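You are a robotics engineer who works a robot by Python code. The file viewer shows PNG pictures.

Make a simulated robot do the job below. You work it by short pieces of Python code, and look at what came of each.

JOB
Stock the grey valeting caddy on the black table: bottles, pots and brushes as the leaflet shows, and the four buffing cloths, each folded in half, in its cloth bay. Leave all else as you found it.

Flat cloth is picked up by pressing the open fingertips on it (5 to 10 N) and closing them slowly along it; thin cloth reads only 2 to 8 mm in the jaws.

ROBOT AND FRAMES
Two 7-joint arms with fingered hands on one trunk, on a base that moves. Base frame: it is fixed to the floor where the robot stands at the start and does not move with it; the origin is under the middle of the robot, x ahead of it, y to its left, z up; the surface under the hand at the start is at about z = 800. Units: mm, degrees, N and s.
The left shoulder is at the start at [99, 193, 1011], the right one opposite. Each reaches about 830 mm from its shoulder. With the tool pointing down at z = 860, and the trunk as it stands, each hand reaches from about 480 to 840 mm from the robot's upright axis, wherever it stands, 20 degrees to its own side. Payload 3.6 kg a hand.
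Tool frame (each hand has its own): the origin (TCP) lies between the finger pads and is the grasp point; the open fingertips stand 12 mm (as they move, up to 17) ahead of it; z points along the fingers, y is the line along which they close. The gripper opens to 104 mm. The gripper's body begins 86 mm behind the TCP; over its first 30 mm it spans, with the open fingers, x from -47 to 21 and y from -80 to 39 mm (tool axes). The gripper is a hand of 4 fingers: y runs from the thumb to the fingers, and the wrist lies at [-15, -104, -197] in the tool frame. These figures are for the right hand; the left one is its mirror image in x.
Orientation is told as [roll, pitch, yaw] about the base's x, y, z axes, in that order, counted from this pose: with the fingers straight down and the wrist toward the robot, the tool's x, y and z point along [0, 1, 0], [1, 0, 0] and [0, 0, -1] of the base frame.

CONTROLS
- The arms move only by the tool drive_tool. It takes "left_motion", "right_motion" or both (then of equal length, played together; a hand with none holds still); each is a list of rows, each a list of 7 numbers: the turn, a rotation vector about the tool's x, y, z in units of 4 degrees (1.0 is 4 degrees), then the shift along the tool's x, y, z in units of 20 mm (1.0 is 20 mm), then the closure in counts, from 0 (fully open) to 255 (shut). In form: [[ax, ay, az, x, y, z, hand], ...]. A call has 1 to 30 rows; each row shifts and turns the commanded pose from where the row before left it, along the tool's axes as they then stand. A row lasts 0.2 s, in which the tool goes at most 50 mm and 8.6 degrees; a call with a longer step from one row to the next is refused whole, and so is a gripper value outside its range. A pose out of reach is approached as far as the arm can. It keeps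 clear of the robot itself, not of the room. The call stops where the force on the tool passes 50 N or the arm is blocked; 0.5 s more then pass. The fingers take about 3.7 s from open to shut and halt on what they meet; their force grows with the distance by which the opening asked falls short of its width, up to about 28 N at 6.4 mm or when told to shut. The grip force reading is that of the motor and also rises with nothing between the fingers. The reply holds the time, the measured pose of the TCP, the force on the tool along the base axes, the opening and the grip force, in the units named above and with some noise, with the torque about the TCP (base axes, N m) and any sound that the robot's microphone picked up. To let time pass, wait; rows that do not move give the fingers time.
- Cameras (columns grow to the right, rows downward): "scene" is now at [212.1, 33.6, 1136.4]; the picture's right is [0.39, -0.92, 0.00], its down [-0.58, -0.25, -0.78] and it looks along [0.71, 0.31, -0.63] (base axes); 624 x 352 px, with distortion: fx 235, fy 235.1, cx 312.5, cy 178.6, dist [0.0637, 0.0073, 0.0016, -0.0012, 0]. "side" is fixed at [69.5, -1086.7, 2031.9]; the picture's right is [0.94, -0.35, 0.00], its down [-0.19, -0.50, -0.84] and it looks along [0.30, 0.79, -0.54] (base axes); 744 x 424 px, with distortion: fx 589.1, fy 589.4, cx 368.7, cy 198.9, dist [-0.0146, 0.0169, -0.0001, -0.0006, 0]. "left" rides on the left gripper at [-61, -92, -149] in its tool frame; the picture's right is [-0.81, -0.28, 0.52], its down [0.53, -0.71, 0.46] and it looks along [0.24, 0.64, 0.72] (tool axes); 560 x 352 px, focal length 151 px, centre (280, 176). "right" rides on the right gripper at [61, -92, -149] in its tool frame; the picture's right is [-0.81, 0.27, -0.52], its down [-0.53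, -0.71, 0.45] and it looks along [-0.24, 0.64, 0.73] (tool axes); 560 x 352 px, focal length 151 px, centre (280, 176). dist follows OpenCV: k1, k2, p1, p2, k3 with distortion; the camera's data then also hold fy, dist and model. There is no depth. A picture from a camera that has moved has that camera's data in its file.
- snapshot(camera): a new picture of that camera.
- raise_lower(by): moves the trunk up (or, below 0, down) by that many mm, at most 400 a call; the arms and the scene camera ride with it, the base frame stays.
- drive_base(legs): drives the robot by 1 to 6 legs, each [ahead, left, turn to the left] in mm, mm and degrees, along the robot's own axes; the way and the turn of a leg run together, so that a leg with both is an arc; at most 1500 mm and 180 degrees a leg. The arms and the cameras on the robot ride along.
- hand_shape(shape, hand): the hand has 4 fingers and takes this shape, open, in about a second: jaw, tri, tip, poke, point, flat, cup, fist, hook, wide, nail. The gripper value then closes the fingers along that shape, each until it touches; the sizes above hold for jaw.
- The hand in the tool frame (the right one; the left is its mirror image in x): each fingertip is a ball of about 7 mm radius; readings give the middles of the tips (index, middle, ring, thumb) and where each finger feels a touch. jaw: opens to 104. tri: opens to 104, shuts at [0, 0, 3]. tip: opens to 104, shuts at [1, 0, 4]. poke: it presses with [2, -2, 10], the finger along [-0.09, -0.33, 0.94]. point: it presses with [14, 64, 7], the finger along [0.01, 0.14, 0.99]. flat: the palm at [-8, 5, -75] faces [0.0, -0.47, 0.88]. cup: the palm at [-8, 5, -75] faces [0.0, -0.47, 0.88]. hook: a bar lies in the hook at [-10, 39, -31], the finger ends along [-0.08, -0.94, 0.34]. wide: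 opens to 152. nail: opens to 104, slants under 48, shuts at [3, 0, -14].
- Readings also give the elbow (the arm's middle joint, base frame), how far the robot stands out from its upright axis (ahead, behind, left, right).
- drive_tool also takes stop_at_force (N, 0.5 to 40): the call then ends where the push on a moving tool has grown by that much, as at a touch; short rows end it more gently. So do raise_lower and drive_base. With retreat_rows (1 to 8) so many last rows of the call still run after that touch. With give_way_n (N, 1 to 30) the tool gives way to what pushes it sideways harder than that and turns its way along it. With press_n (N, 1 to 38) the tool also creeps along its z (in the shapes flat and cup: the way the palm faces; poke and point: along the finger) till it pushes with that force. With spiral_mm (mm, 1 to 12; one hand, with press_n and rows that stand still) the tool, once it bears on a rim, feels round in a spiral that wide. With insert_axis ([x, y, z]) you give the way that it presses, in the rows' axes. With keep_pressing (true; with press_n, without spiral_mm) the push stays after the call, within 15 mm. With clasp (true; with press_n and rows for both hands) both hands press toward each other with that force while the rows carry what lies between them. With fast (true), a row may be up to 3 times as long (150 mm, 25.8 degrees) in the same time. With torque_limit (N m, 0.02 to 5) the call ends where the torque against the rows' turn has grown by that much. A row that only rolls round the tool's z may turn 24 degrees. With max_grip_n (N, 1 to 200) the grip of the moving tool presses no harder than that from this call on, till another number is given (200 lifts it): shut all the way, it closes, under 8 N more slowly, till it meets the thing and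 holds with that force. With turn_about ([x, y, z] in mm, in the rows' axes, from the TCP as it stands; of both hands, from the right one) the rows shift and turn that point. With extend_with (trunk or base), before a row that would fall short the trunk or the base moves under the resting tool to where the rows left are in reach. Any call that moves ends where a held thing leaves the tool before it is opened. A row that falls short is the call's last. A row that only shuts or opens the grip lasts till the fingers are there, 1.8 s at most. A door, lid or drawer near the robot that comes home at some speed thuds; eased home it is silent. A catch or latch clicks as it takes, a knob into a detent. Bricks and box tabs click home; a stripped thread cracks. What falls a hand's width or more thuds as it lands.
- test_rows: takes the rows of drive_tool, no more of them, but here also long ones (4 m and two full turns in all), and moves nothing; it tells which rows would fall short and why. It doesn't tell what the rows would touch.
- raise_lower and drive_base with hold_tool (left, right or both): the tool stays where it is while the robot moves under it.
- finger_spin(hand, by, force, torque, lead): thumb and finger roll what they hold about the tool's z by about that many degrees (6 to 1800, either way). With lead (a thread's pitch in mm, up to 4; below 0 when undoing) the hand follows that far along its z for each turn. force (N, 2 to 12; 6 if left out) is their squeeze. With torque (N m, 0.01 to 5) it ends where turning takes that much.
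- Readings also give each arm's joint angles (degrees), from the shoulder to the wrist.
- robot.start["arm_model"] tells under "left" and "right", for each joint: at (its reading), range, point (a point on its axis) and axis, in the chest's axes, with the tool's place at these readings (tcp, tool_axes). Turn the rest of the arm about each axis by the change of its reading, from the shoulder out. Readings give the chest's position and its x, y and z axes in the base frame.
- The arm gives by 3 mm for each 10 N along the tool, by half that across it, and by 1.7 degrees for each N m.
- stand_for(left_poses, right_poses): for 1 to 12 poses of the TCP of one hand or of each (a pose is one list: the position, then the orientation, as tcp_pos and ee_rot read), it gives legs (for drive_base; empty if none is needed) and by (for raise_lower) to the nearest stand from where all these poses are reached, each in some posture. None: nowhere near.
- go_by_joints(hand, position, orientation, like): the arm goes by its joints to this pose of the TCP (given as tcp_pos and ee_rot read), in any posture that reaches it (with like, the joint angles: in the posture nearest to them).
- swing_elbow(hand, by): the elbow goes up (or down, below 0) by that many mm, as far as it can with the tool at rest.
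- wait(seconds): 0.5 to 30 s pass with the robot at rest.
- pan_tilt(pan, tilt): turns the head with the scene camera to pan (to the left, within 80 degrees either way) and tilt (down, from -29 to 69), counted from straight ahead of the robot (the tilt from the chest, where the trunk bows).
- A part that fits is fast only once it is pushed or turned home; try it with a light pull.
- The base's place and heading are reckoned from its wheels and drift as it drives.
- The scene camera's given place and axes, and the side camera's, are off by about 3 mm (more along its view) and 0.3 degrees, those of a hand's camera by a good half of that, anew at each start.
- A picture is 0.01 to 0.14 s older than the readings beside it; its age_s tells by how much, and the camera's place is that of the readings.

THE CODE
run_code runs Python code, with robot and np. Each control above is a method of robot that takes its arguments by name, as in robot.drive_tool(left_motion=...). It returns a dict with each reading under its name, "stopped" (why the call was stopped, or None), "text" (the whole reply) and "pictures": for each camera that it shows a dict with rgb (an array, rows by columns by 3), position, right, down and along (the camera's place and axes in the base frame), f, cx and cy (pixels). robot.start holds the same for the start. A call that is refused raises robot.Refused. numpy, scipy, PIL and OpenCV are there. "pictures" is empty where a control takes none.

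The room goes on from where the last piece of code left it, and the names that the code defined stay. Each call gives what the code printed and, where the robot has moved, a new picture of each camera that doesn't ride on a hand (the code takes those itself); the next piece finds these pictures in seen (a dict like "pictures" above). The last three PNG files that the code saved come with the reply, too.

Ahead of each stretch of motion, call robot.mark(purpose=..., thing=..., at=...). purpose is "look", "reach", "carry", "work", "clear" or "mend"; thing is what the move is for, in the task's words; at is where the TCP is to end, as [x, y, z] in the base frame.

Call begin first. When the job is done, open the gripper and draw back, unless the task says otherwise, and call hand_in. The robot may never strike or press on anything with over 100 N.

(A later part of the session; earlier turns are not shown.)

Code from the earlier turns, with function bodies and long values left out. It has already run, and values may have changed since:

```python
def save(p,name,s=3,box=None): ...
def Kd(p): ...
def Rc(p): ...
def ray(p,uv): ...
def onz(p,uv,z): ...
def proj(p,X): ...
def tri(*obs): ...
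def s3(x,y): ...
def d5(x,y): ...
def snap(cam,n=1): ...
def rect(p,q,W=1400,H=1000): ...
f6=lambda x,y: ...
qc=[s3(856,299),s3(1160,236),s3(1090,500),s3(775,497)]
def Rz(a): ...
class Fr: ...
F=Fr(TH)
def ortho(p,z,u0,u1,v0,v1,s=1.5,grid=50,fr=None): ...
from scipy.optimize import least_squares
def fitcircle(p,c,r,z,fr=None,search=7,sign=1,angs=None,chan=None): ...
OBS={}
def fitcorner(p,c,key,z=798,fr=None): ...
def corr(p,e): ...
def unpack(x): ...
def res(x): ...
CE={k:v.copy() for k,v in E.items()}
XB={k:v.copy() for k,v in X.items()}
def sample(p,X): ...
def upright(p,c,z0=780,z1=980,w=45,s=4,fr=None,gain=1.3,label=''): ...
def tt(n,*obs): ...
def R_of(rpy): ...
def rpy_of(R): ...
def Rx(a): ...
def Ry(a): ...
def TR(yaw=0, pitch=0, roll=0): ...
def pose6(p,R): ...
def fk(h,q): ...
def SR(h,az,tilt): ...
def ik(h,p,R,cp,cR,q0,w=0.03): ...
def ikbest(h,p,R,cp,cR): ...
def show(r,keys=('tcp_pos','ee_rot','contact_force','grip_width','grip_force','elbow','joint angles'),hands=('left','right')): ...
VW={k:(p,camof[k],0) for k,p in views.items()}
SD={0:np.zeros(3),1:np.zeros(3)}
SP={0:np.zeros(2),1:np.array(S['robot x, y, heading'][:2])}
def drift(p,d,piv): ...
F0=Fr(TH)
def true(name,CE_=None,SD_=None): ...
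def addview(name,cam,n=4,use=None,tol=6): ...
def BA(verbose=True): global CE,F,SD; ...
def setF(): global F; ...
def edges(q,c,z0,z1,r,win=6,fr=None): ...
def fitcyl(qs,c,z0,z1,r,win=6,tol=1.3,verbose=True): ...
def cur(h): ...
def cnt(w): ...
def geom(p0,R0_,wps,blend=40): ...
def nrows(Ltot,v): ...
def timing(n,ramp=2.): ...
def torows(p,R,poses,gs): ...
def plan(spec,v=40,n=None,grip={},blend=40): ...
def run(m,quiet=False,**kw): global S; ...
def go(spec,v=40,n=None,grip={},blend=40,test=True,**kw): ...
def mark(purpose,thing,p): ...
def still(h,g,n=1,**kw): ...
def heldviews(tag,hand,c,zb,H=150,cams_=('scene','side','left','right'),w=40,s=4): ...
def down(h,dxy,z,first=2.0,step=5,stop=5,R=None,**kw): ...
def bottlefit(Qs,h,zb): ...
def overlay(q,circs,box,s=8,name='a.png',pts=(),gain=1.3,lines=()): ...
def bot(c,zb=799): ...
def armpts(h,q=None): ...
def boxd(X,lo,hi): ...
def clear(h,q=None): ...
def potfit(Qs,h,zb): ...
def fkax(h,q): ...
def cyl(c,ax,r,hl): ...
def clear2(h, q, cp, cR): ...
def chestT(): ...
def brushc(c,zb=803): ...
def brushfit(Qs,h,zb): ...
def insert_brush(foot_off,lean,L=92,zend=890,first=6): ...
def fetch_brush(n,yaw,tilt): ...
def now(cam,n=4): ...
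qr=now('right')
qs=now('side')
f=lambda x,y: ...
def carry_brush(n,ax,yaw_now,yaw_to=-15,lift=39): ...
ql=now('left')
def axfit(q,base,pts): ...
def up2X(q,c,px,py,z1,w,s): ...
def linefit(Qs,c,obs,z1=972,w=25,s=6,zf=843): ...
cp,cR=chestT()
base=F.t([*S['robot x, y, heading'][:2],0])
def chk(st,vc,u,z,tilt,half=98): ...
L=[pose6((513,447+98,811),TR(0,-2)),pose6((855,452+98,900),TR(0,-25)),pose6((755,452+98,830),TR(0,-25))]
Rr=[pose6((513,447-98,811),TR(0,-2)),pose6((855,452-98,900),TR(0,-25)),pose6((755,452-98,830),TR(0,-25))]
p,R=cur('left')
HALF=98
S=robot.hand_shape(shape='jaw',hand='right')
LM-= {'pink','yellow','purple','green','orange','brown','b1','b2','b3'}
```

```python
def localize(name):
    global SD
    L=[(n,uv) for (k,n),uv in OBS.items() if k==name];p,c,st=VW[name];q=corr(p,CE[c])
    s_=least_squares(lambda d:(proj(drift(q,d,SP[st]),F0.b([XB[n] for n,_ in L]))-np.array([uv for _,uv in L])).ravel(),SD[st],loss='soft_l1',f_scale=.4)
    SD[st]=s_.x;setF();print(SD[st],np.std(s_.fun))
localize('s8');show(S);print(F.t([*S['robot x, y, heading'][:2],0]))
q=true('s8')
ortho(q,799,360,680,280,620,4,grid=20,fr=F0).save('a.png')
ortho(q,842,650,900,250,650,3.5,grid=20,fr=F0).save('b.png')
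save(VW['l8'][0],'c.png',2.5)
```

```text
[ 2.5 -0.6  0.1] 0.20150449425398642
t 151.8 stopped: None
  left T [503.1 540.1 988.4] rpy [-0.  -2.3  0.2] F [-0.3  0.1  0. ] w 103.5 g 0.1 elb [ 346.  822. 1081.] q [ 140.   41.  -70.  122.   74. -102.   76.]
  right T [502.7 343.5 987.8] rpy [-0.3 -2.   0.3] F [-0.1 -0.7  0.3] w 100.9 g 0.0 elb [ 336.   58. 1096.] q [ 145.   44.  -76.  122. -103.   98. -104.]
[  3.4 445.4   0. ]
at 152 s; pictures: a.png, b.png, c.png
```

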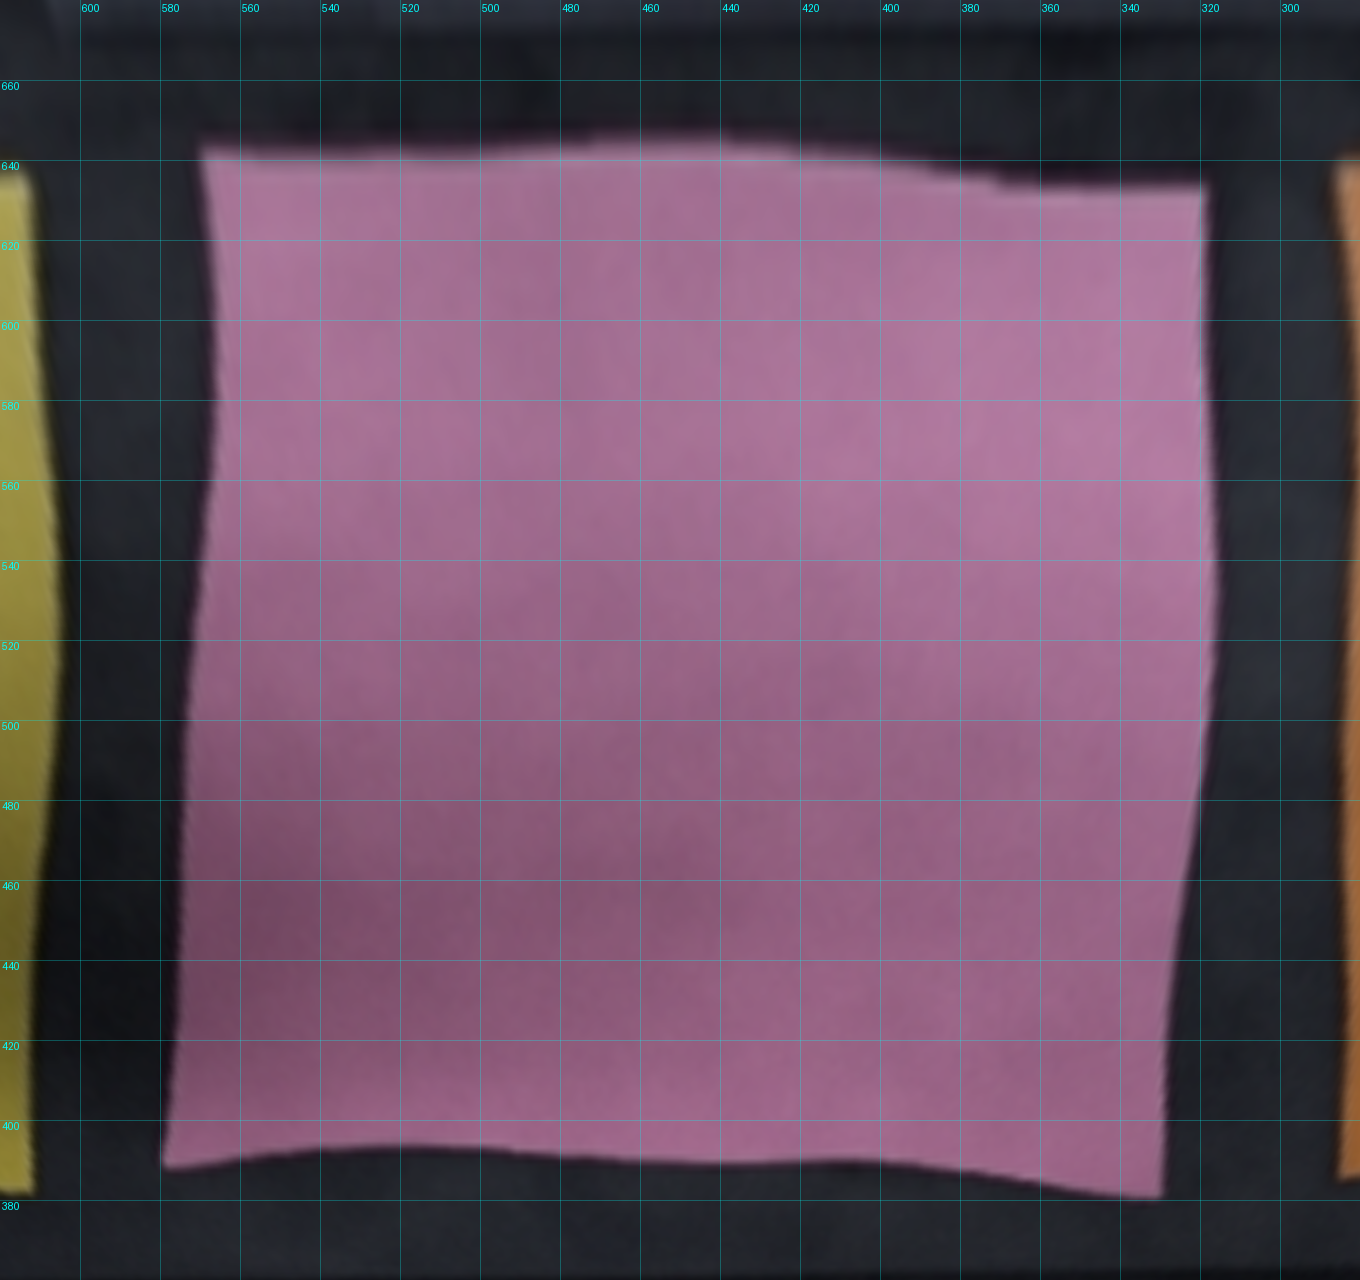

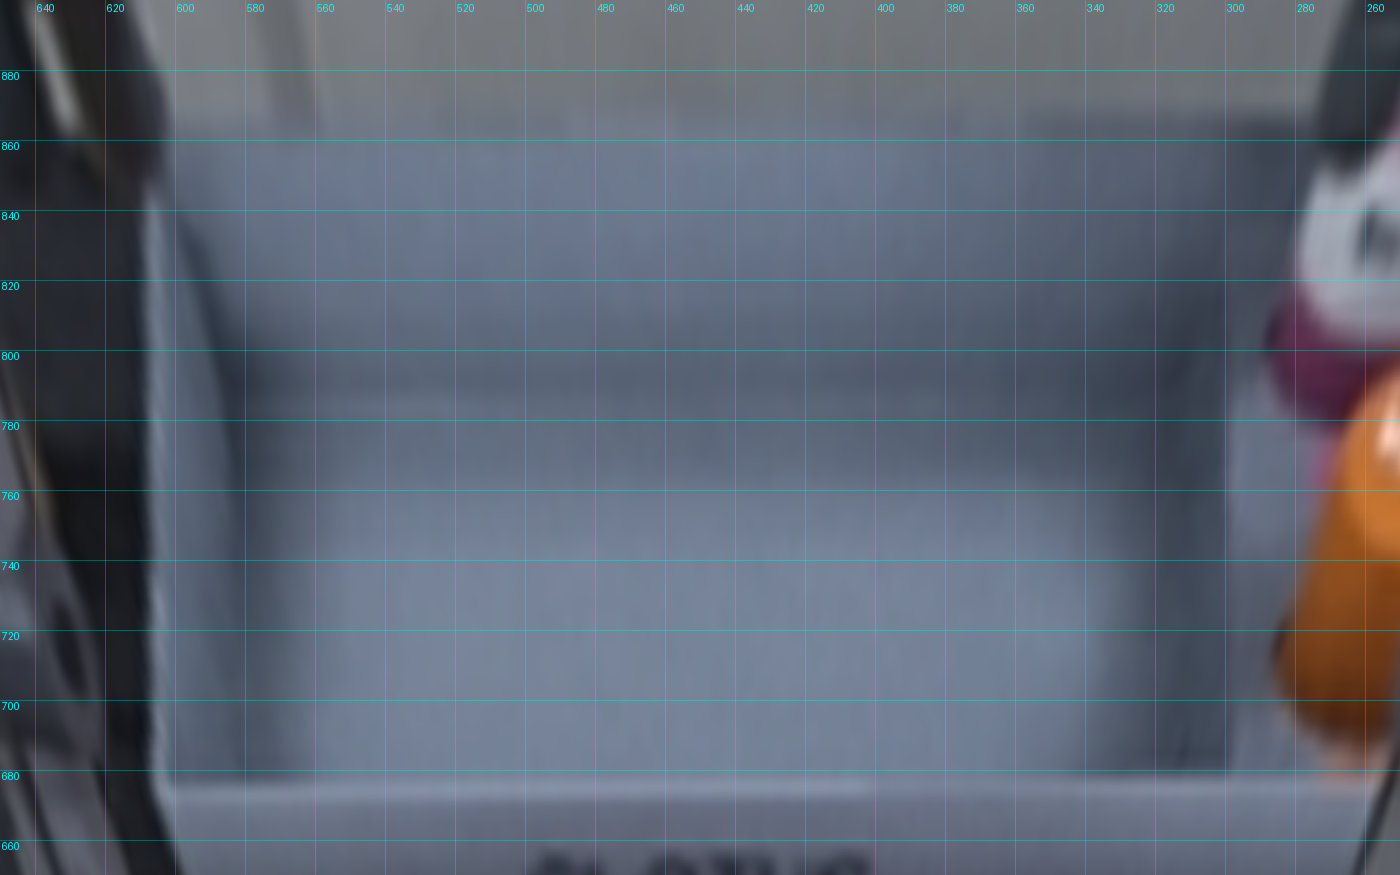

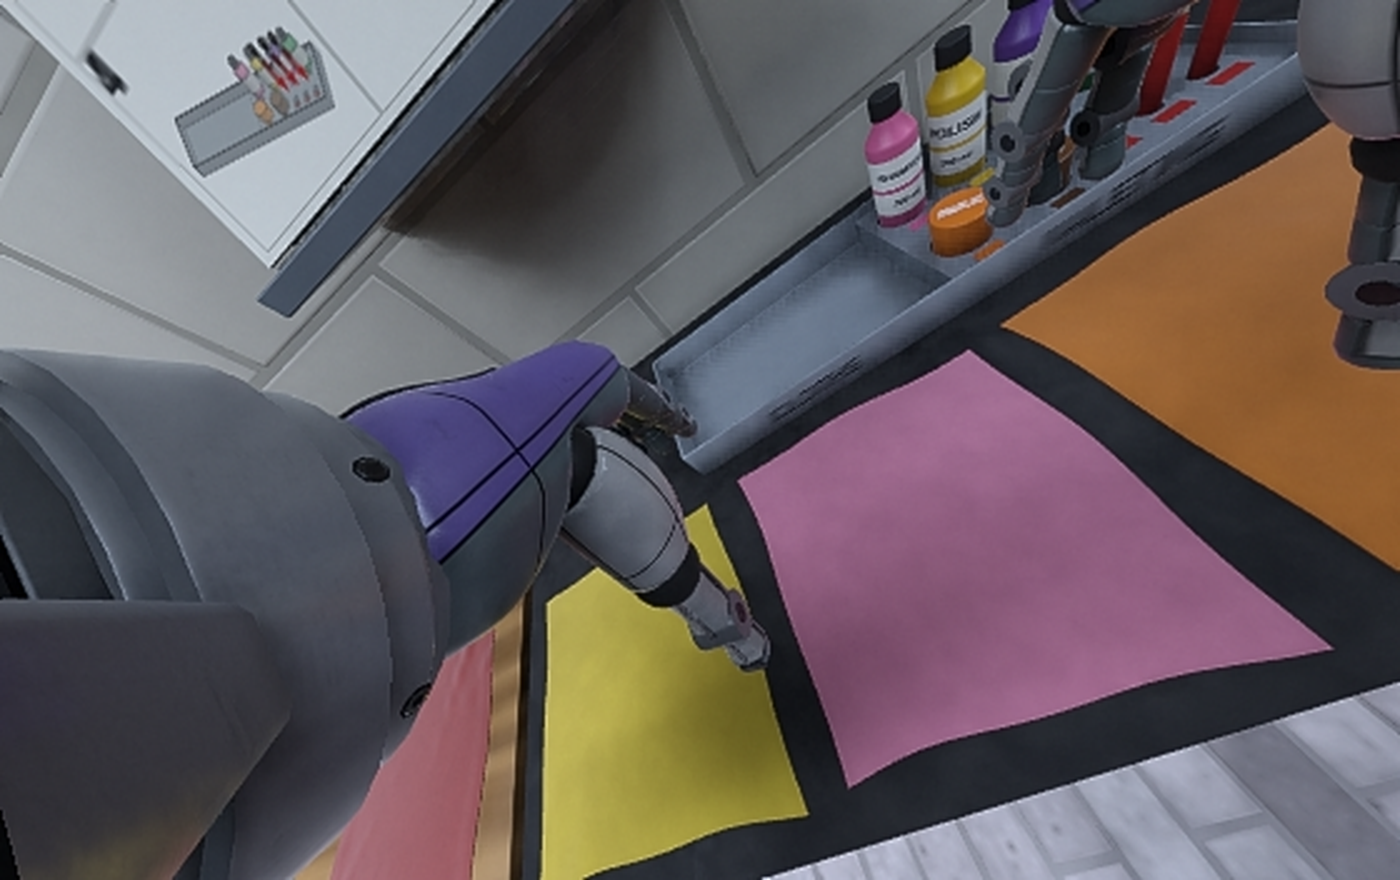

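```python
def cloth_down(pl_,pr_,yaw,name,w=54,via=None):
    R=TR(yaw,-1.5)
    mark('reach',name,(*pl_,811))
    sp={'left':[((*pl_,850),R,30),((*pl_,817),R)],'right':[((*pr_,850),R,30),((*pr_,817),R)]}
    if via: sp={h:via[h]+sp[h] for h in sp}
    go(sp,grip={'left':cnt(w),'right':cnt(w)},max_grip_n=200)
    print(S['left_fingertips'],S['right_fingertips'])
    rows=[[0,0,0,0,0,0,cnt(w)]]*4
    run({'left_motion':rows,'right_motion':rows},press_n=6)
cloth_down((516.5,542),(508.5,350),-2.2,'pink cloth')
```

```text
t 153.5 stopped: None
  left T [516.5 541.8 816.7] rpy [ 0.1 -1.8 -2. ] F [-0.4  0.2  0.3] w 52.8 g 0.0 elb [340. 841. 989.] q [121.  45. -83. 128.  50. -88.  80.]
  right T [508.7 350.  816.9] rpy [ 0.2 -1.8 -2.1] F [-0.3 -0.4  0.2] w 53.4 g 0.0 elb [ 347.   53. 1012.] q [ 127.   45.  -90.  131. -129.   88.  -92.]
    left joints allow a turn about the tool's z of : [230.0, -100.0]
    right joints allow a turn about the tool's z of : [290.0, -60.0]
[[-5.7, 33.3, 4.0], [11.6, 33.8, 4.1], [26.7, 34.5, 0.2], [0.1, -34.9, 2.9]] [[5.9, 33.8, 4.7], [-10.9, 34.4, 3.5], [-27.0, 35.3, -0.7], [-0.5, -35.1, 3.1]]
t 154.8 stopped: None
  left T [516.5 541.9 814. ] rpy [-0.  -1.2 -1.9] F [0.5 0.4 5.4] w 53.9 g 0.1 elb [340. 841. 988.] q [120.  45. -83. 128.  50. -87.  79.]
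  right T [508.6 350.6 812.5] rpy [ 0.3 -1.5 -2. ] F [-0.4 -0.9  6.4] w 53.6 g 0.1 elb [ 347.   54. 1009.] q [ 126.   45.  -90.  130. -130.   88.  -92.]
    left_mean force : [-0.01, 0.13, 3.92]
    right_mean force : [-0.2, -0.57, 4.07]
    left joints allow a turn about the tool's z of : [230.0, -100.0]
    right joints allow a turn about the tool's z of : [290.0, -60.0]
at 155 s; pictures: scene, side
```

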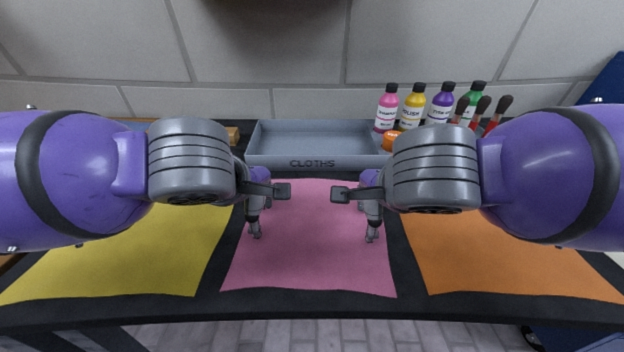

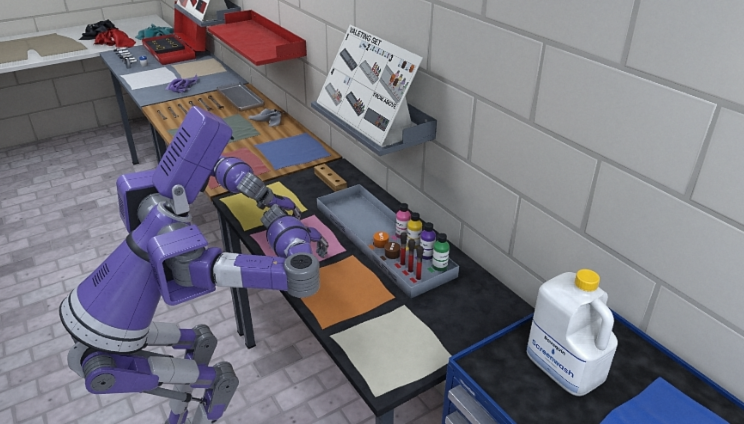

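```python
print(np.array(S['left_wrist_torque'])@F.R*1000,np.array(S['right_wrist_torque'])@F.R*1000)
def pinch(w=54,n=12,press=7):
    rows=[[0,0,0,0,0,0,float(g)] for g in np.linspace(cnt(w),255,n+1)[1:]]+[[0,0,0,0,0,0,255]]*2
    run({'left_motion':rows,'right_motion':rows},press_n=press)
    print(S['left_fingertips'],S['right_fingertips'])
mark('work','pink cloth',cur('left')[0])
pinch()
def look(n=3,s=2.5):
    global ql,qr,qc,qs
    ql=now('left',n);qr=now('right',n);qc=now('scene',n);qs=now('side',n)
    save(ql,'a.png',s);save(qr,'b.png',s)
look();ortho(qc,799,360,680,280,620,3,grid=20,fr=F0).save('c.png')
```

```text
[ 11.9 211.8 -30. ] [ 58.9 192.2  50. ]
t 156.1 stopped: stopped in row 2 (left hand): the held thing left the tool; the commanded pose is now the measured one
  left T [518.1 541.8 813.8] rpy [ 0.1 -1.5 -1.9] F [ 2.1 -0.4  5. ] w 42.3 g 0.1 elb [341. 841. 987.] q [120.  45. -83. 128.  49. -87.  79.]
  right T [508.4 350.6 811.9] rpy [ 0.3 -1.3 -2. ] F [-0.1 -0.2  0. ] w 33.9 g 16.2 elb [ 347.   53. 1009.] q [ 126.   45.  -90.  130. -130.   88.  -92.]
    left_mean force : [0.01, -0.07, 2.65]
    right_mean force : [-4.07, -0.87, 7.46]
    left joints allow a turn about the tool's z of : [230.0, -100.0]
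    right joints allow a turn about the tool's z of : [290.0, -50.0]
    stopped in row 2 (left hand) : the held thing left the tool; the commanded pose is now the measured one
[[-5.7, 29.8, 3.9], [10.9, 29.2, 3.6], [27.3, 29.9, 0.0], [0.1, -26.7, 3.0]] [[6.0, 16.5, 1.9], [-11.0, 23.5, 3.3], [-27.3, 24.3, -0.6], [1.3, -11.9, -0.9]]
at 157 s; pictures: scene, side, a.png, b.png, c.png
```

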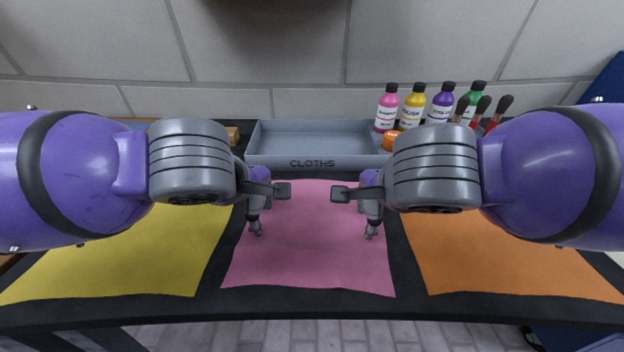

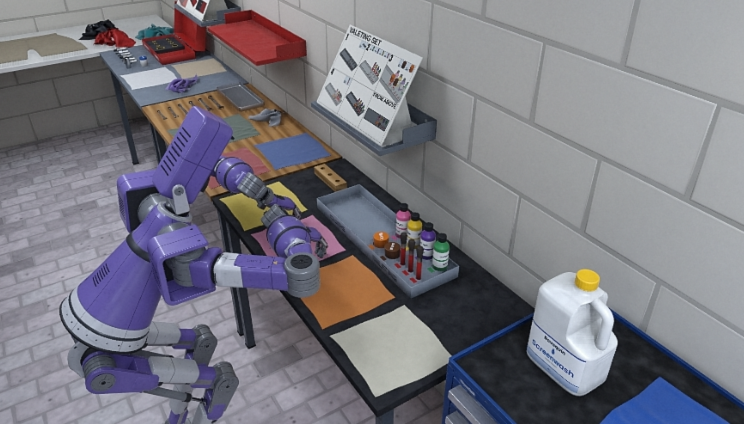

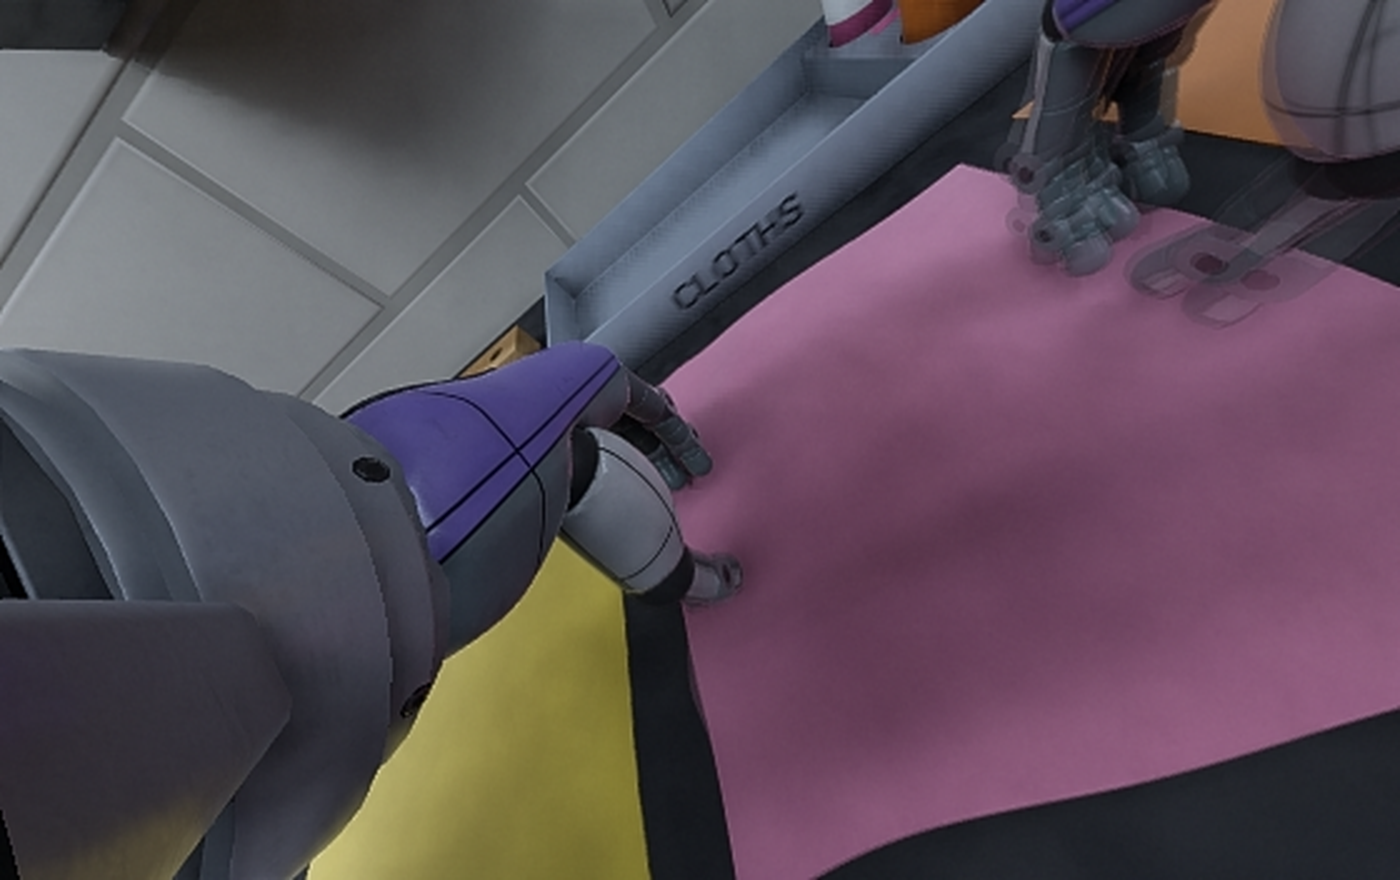

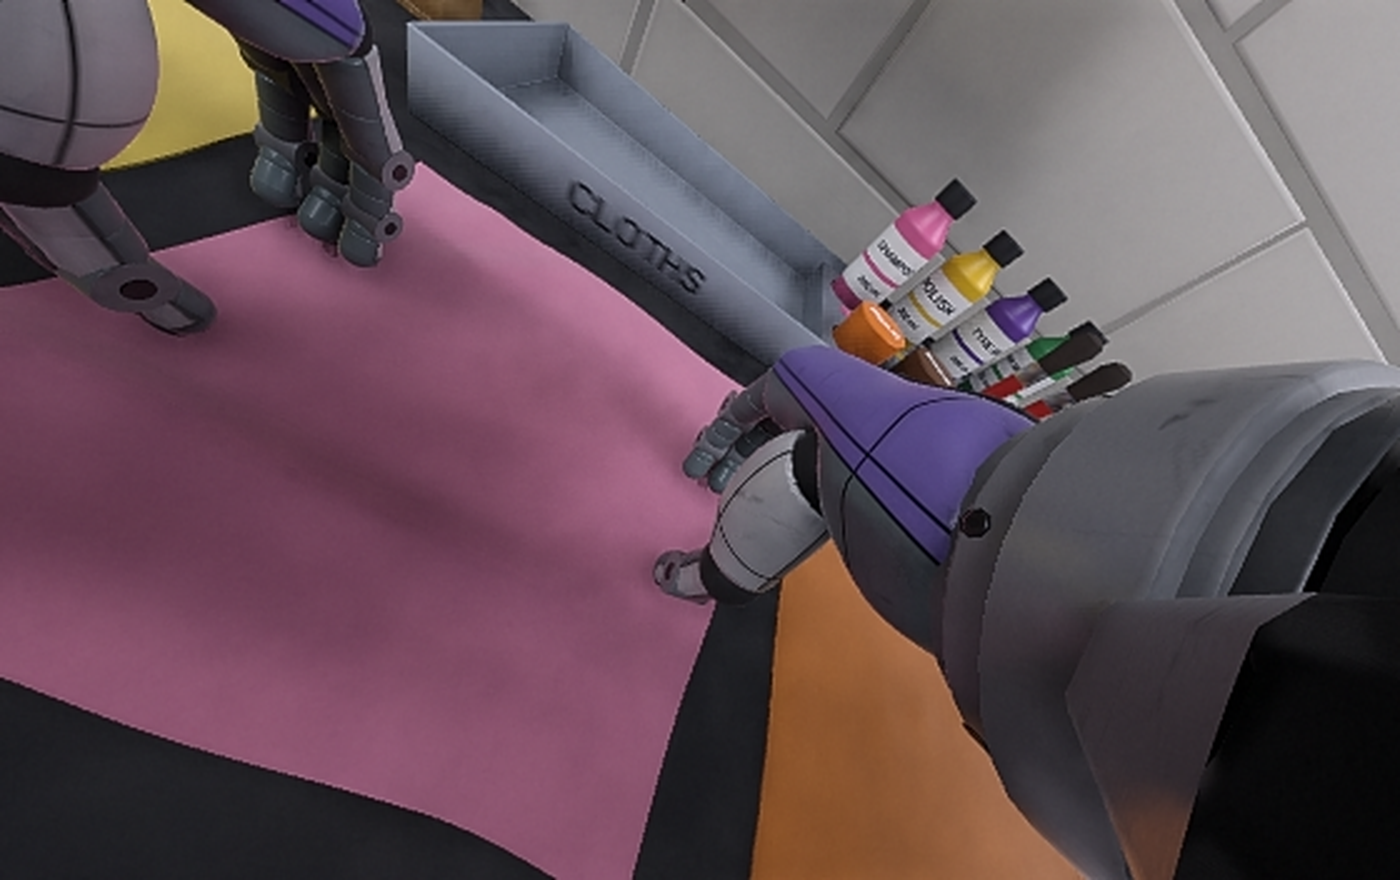

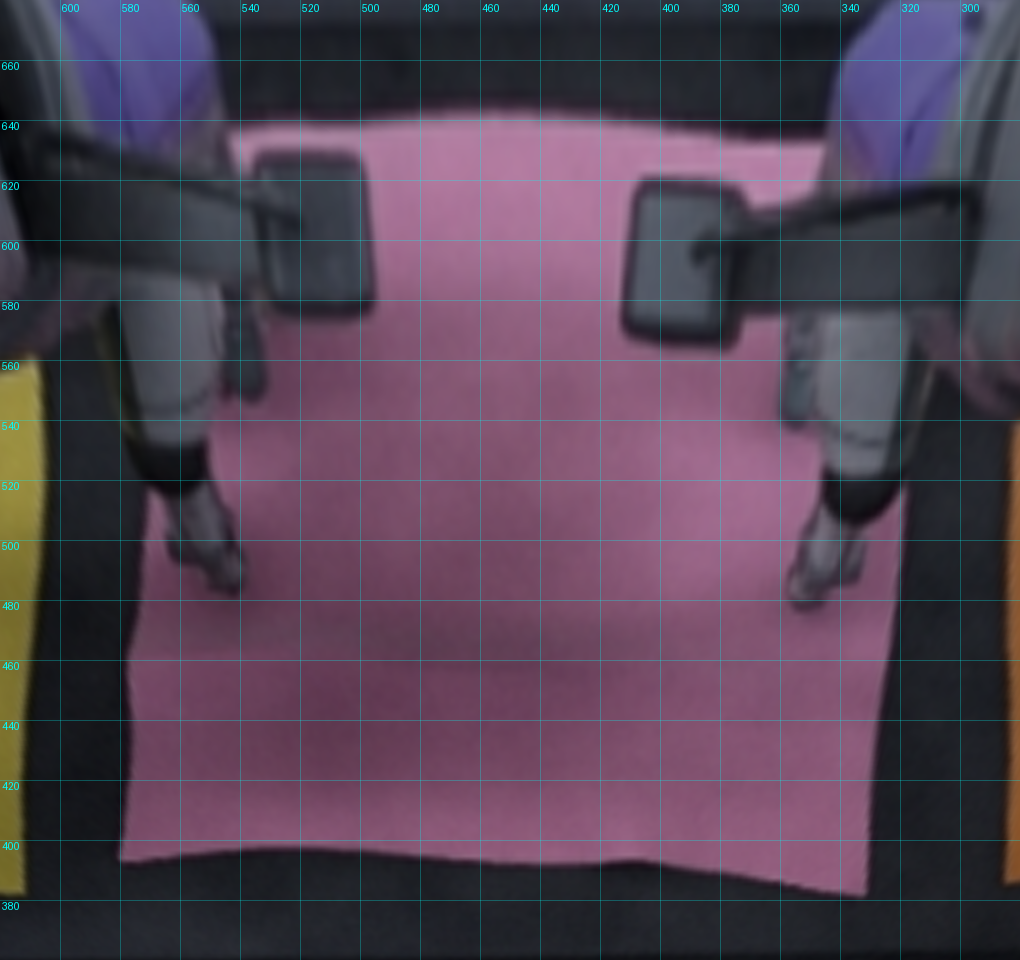

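```python
rows=[[1.7/4,0,0,0,0,0,255]]+[[0,0,0,0,0,0,255]]*8
run({'left_motion':rows,'right_motion':rows},press_n=7)
print(S['left_fingertips'],S['right_fingertips'],np.array(S['left_wrist_torque'])@F.R*1000,np.array(S['right_wrist_torque'])@F.R*1000)
look();ortho(qc,799,360,680,280,620,3,grid=20,fr=F0).save('c.png')
```

```text
t 159.5 stopped: stopped in row 9 (right hand): the held thing left the tool; the commanded pose is now the measured one
  left T [518.7 542.  812.3] rpy [-0.  -0.4 -2. ] F [-0.3 -0.   0.2] w 5.2 g 28.2 elb [341. 840. 987.] q [120.  45. -83. 127.  51. -87.  78.]
  right T [508.3 351.4 811.1] rpy [ 0.3  0.1 -1.9] F [1.  0.5 3.6] w 0.0 g 0.1 elb [ 347.   54. 1009.] q [ 126.   45.  -90.  129. -128.   88.  -93.]
    left_mean force : [0.79, 0.13, 6.49]
    right_mean force : [-0.39, -0.14, 4.92]
    left joints allow a turn about the tool's z of : [230.0, -100.0]
    right joints allow a turn about the tool's z of : [290.0, -50.0]
    stopped in row 9 (right hand) : the held thing left the tool; the commanded pose is now the measured one
[[-4.5, -6.2, 1.2], [10.6, 13.5, 1.7], [28.1, 6.5, -0.2], [4.6, 4.5, -5.1]] [[6.3, -2.2, 2.3], [-10.7, 11.4, 3.5], [-26.9, 1.9, -0.1], [-4.5, 0.9, 1.1]] [  5.9 -21.6 -10. ] [-78.5 -35.3  10. ]
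at 160 s; pictures: scene, side, a.png, b.png, c.png
```

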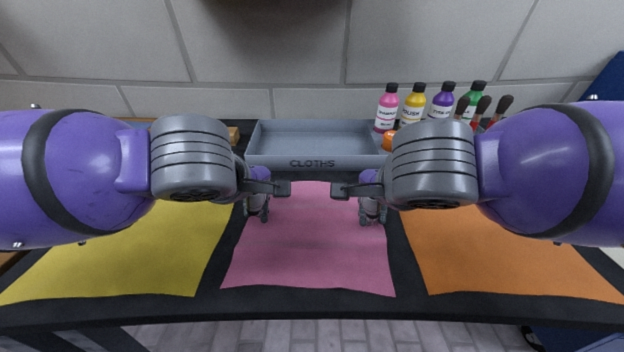

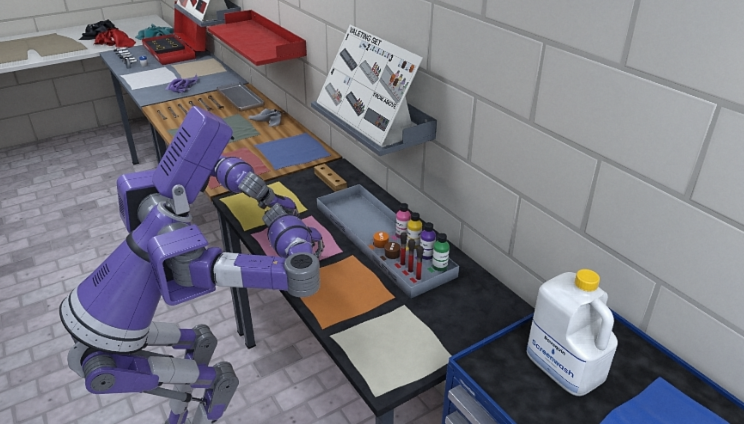

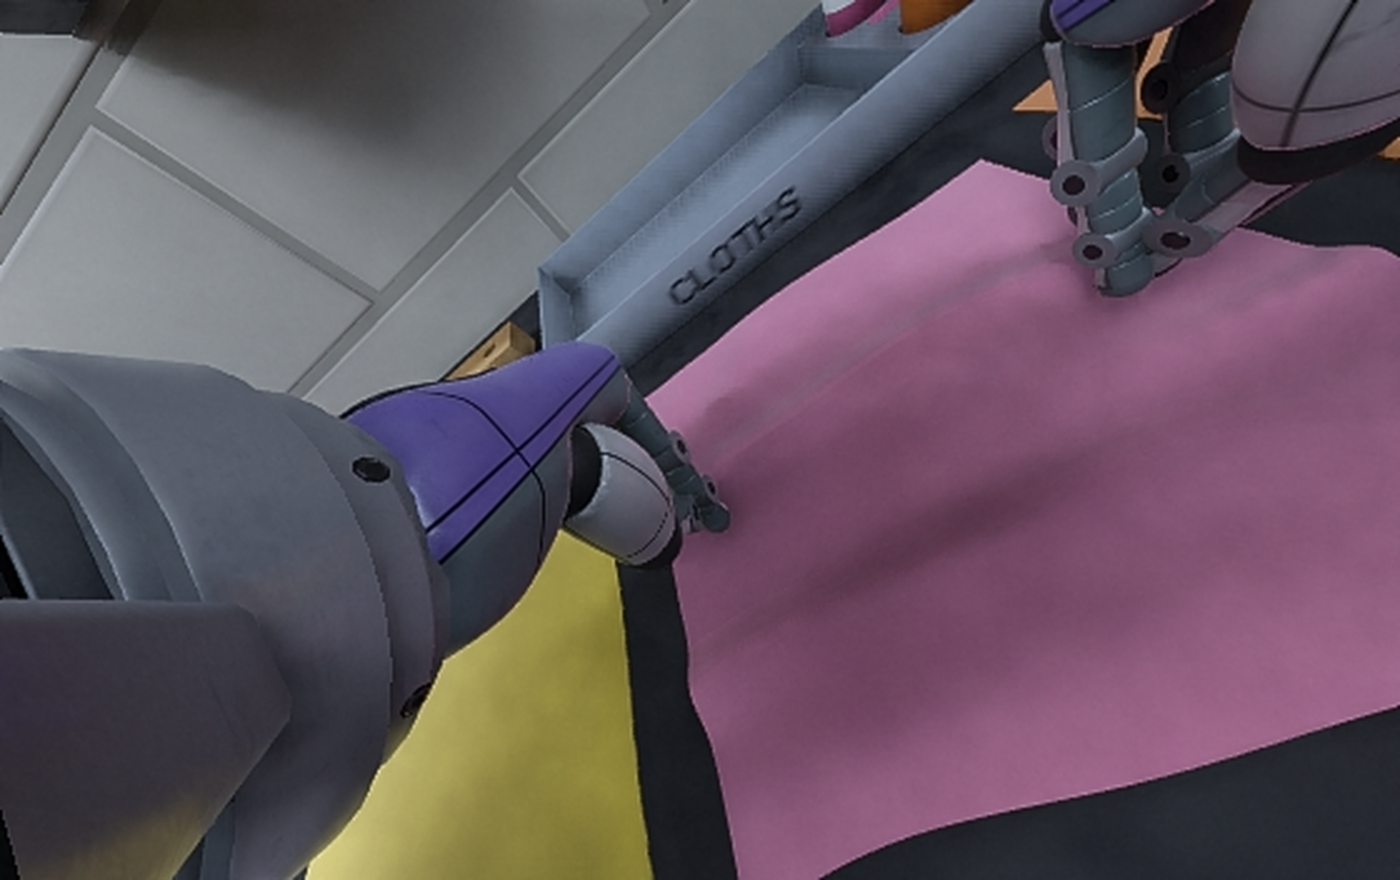

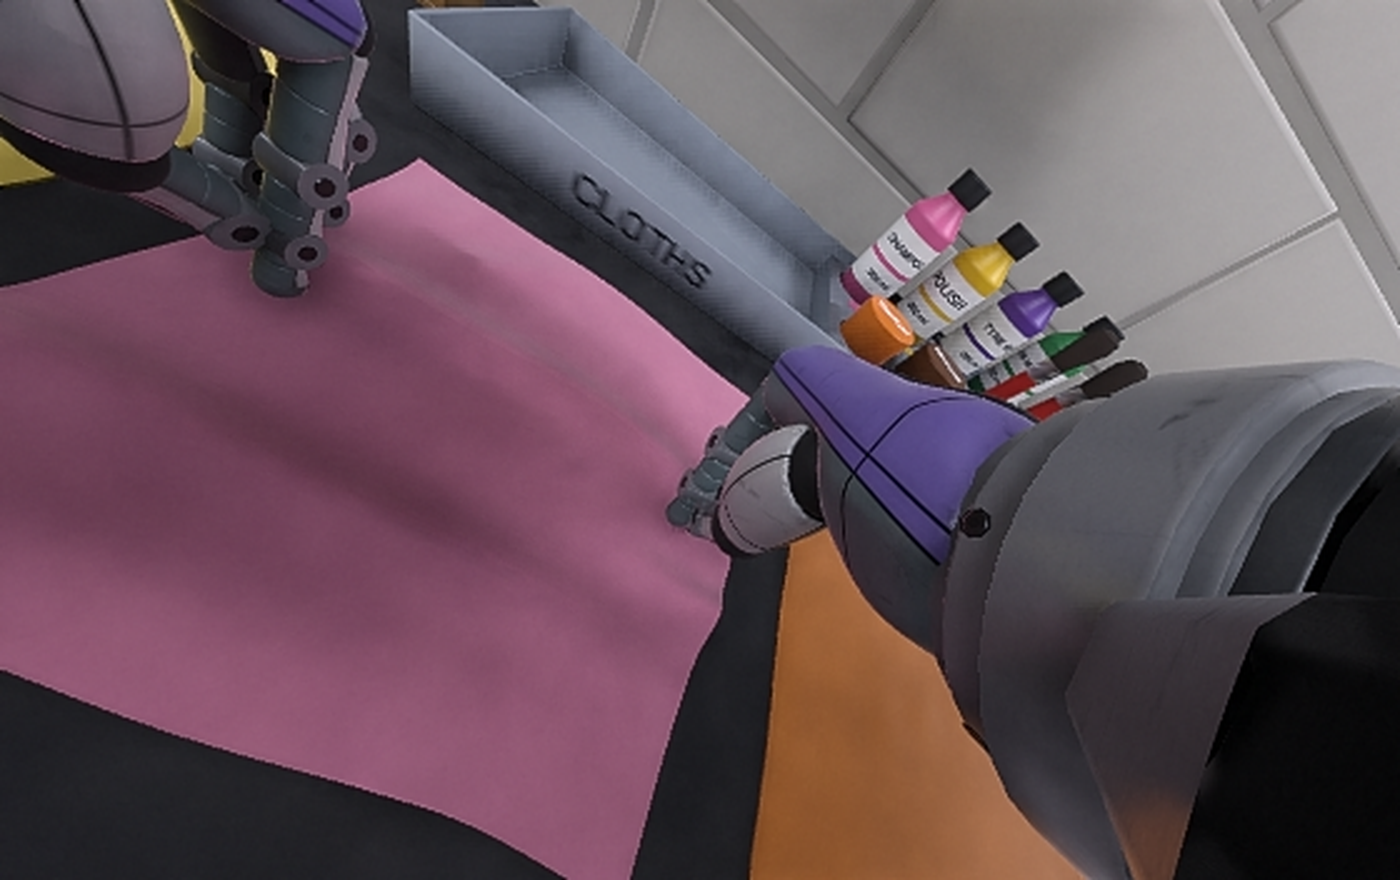

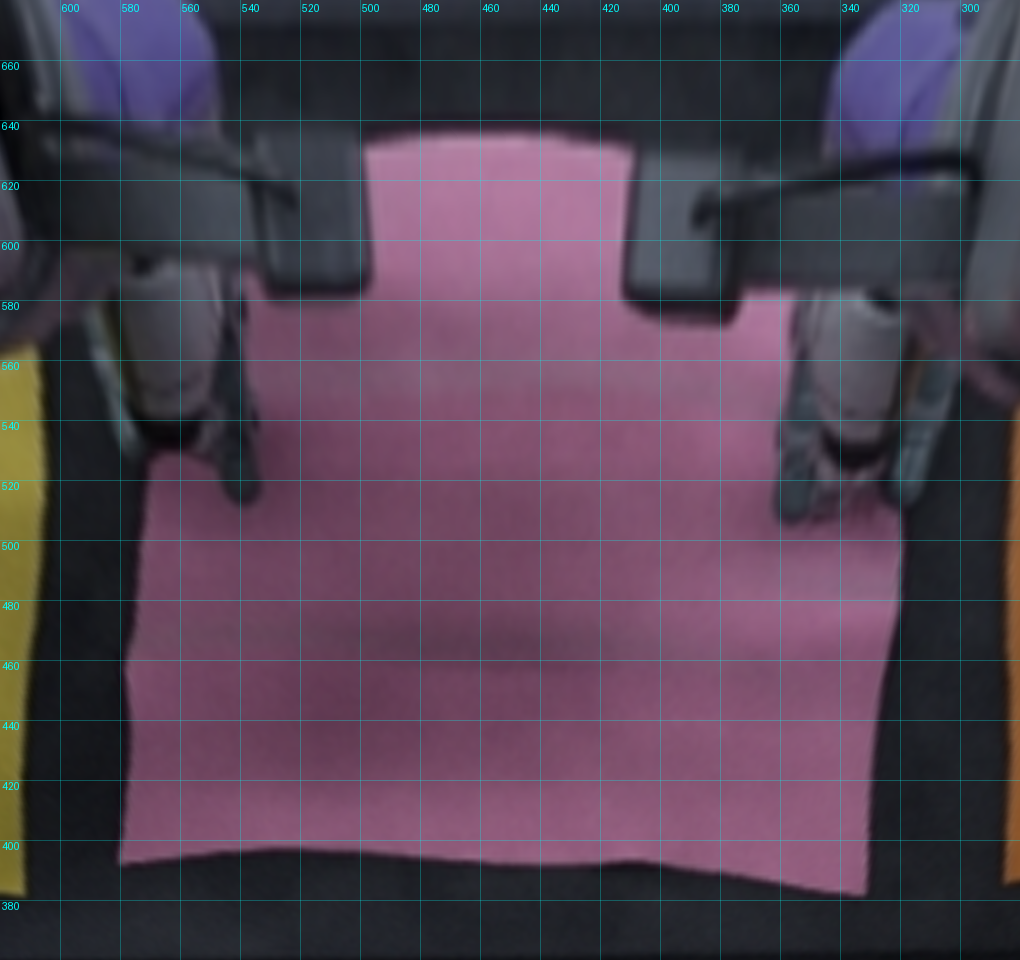

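```python
mark('carry','pink cloth',cur('left')[0]+[0,0,25])
rows=[[0,0,0,0,0,-.25,255]]*5
run({'left_motion':rows,'right_motion':rows})
print(S['left_fingertips'],S['right_fingertips'])
look();ortho(qc,799,360,680,280,620,3,grid=20,fr=F0).save('c.png')
```

```text
t 161.0 stopped: None
  left T [518.3 542.1 837.1] rpy [ 0.  -0.3 -2. ] F [-0.5  0.1  0.1] w 0.0 g 3.1 elb [343. 840. 998.] q [122.  45. -80. 127.  54. -89.  77.]
  right T [508.  351.1 834.7] rpy [ 0.3  0.3 -1.9] F [-0.3 -0.5 -0.3] w 0.0 g 3.1 elb [ 348.   55. 1021.] q [ 129.   45.  -88.  129. -124.   89.  -94.]
    left joints allow a turn about the tool's z of : [230.0, -130.0]
    right joints allow a turn about the tool's z of : [290.0, -50.0]
[[-5.4, -1.3, 2.8], [11.0, 9.4, 4.0], [28.1, 3.6, -0.1], [3.9, -1.0, 1.0]] [[6.6, -0.2, 2.4], [-11.8, 7.3, 6.3], [-28.0, 3.6, -0.4], [-3.9, -1.0, 2.0]]
at 163 s; pictures: scene, side, a.png, b.png, c.png
```

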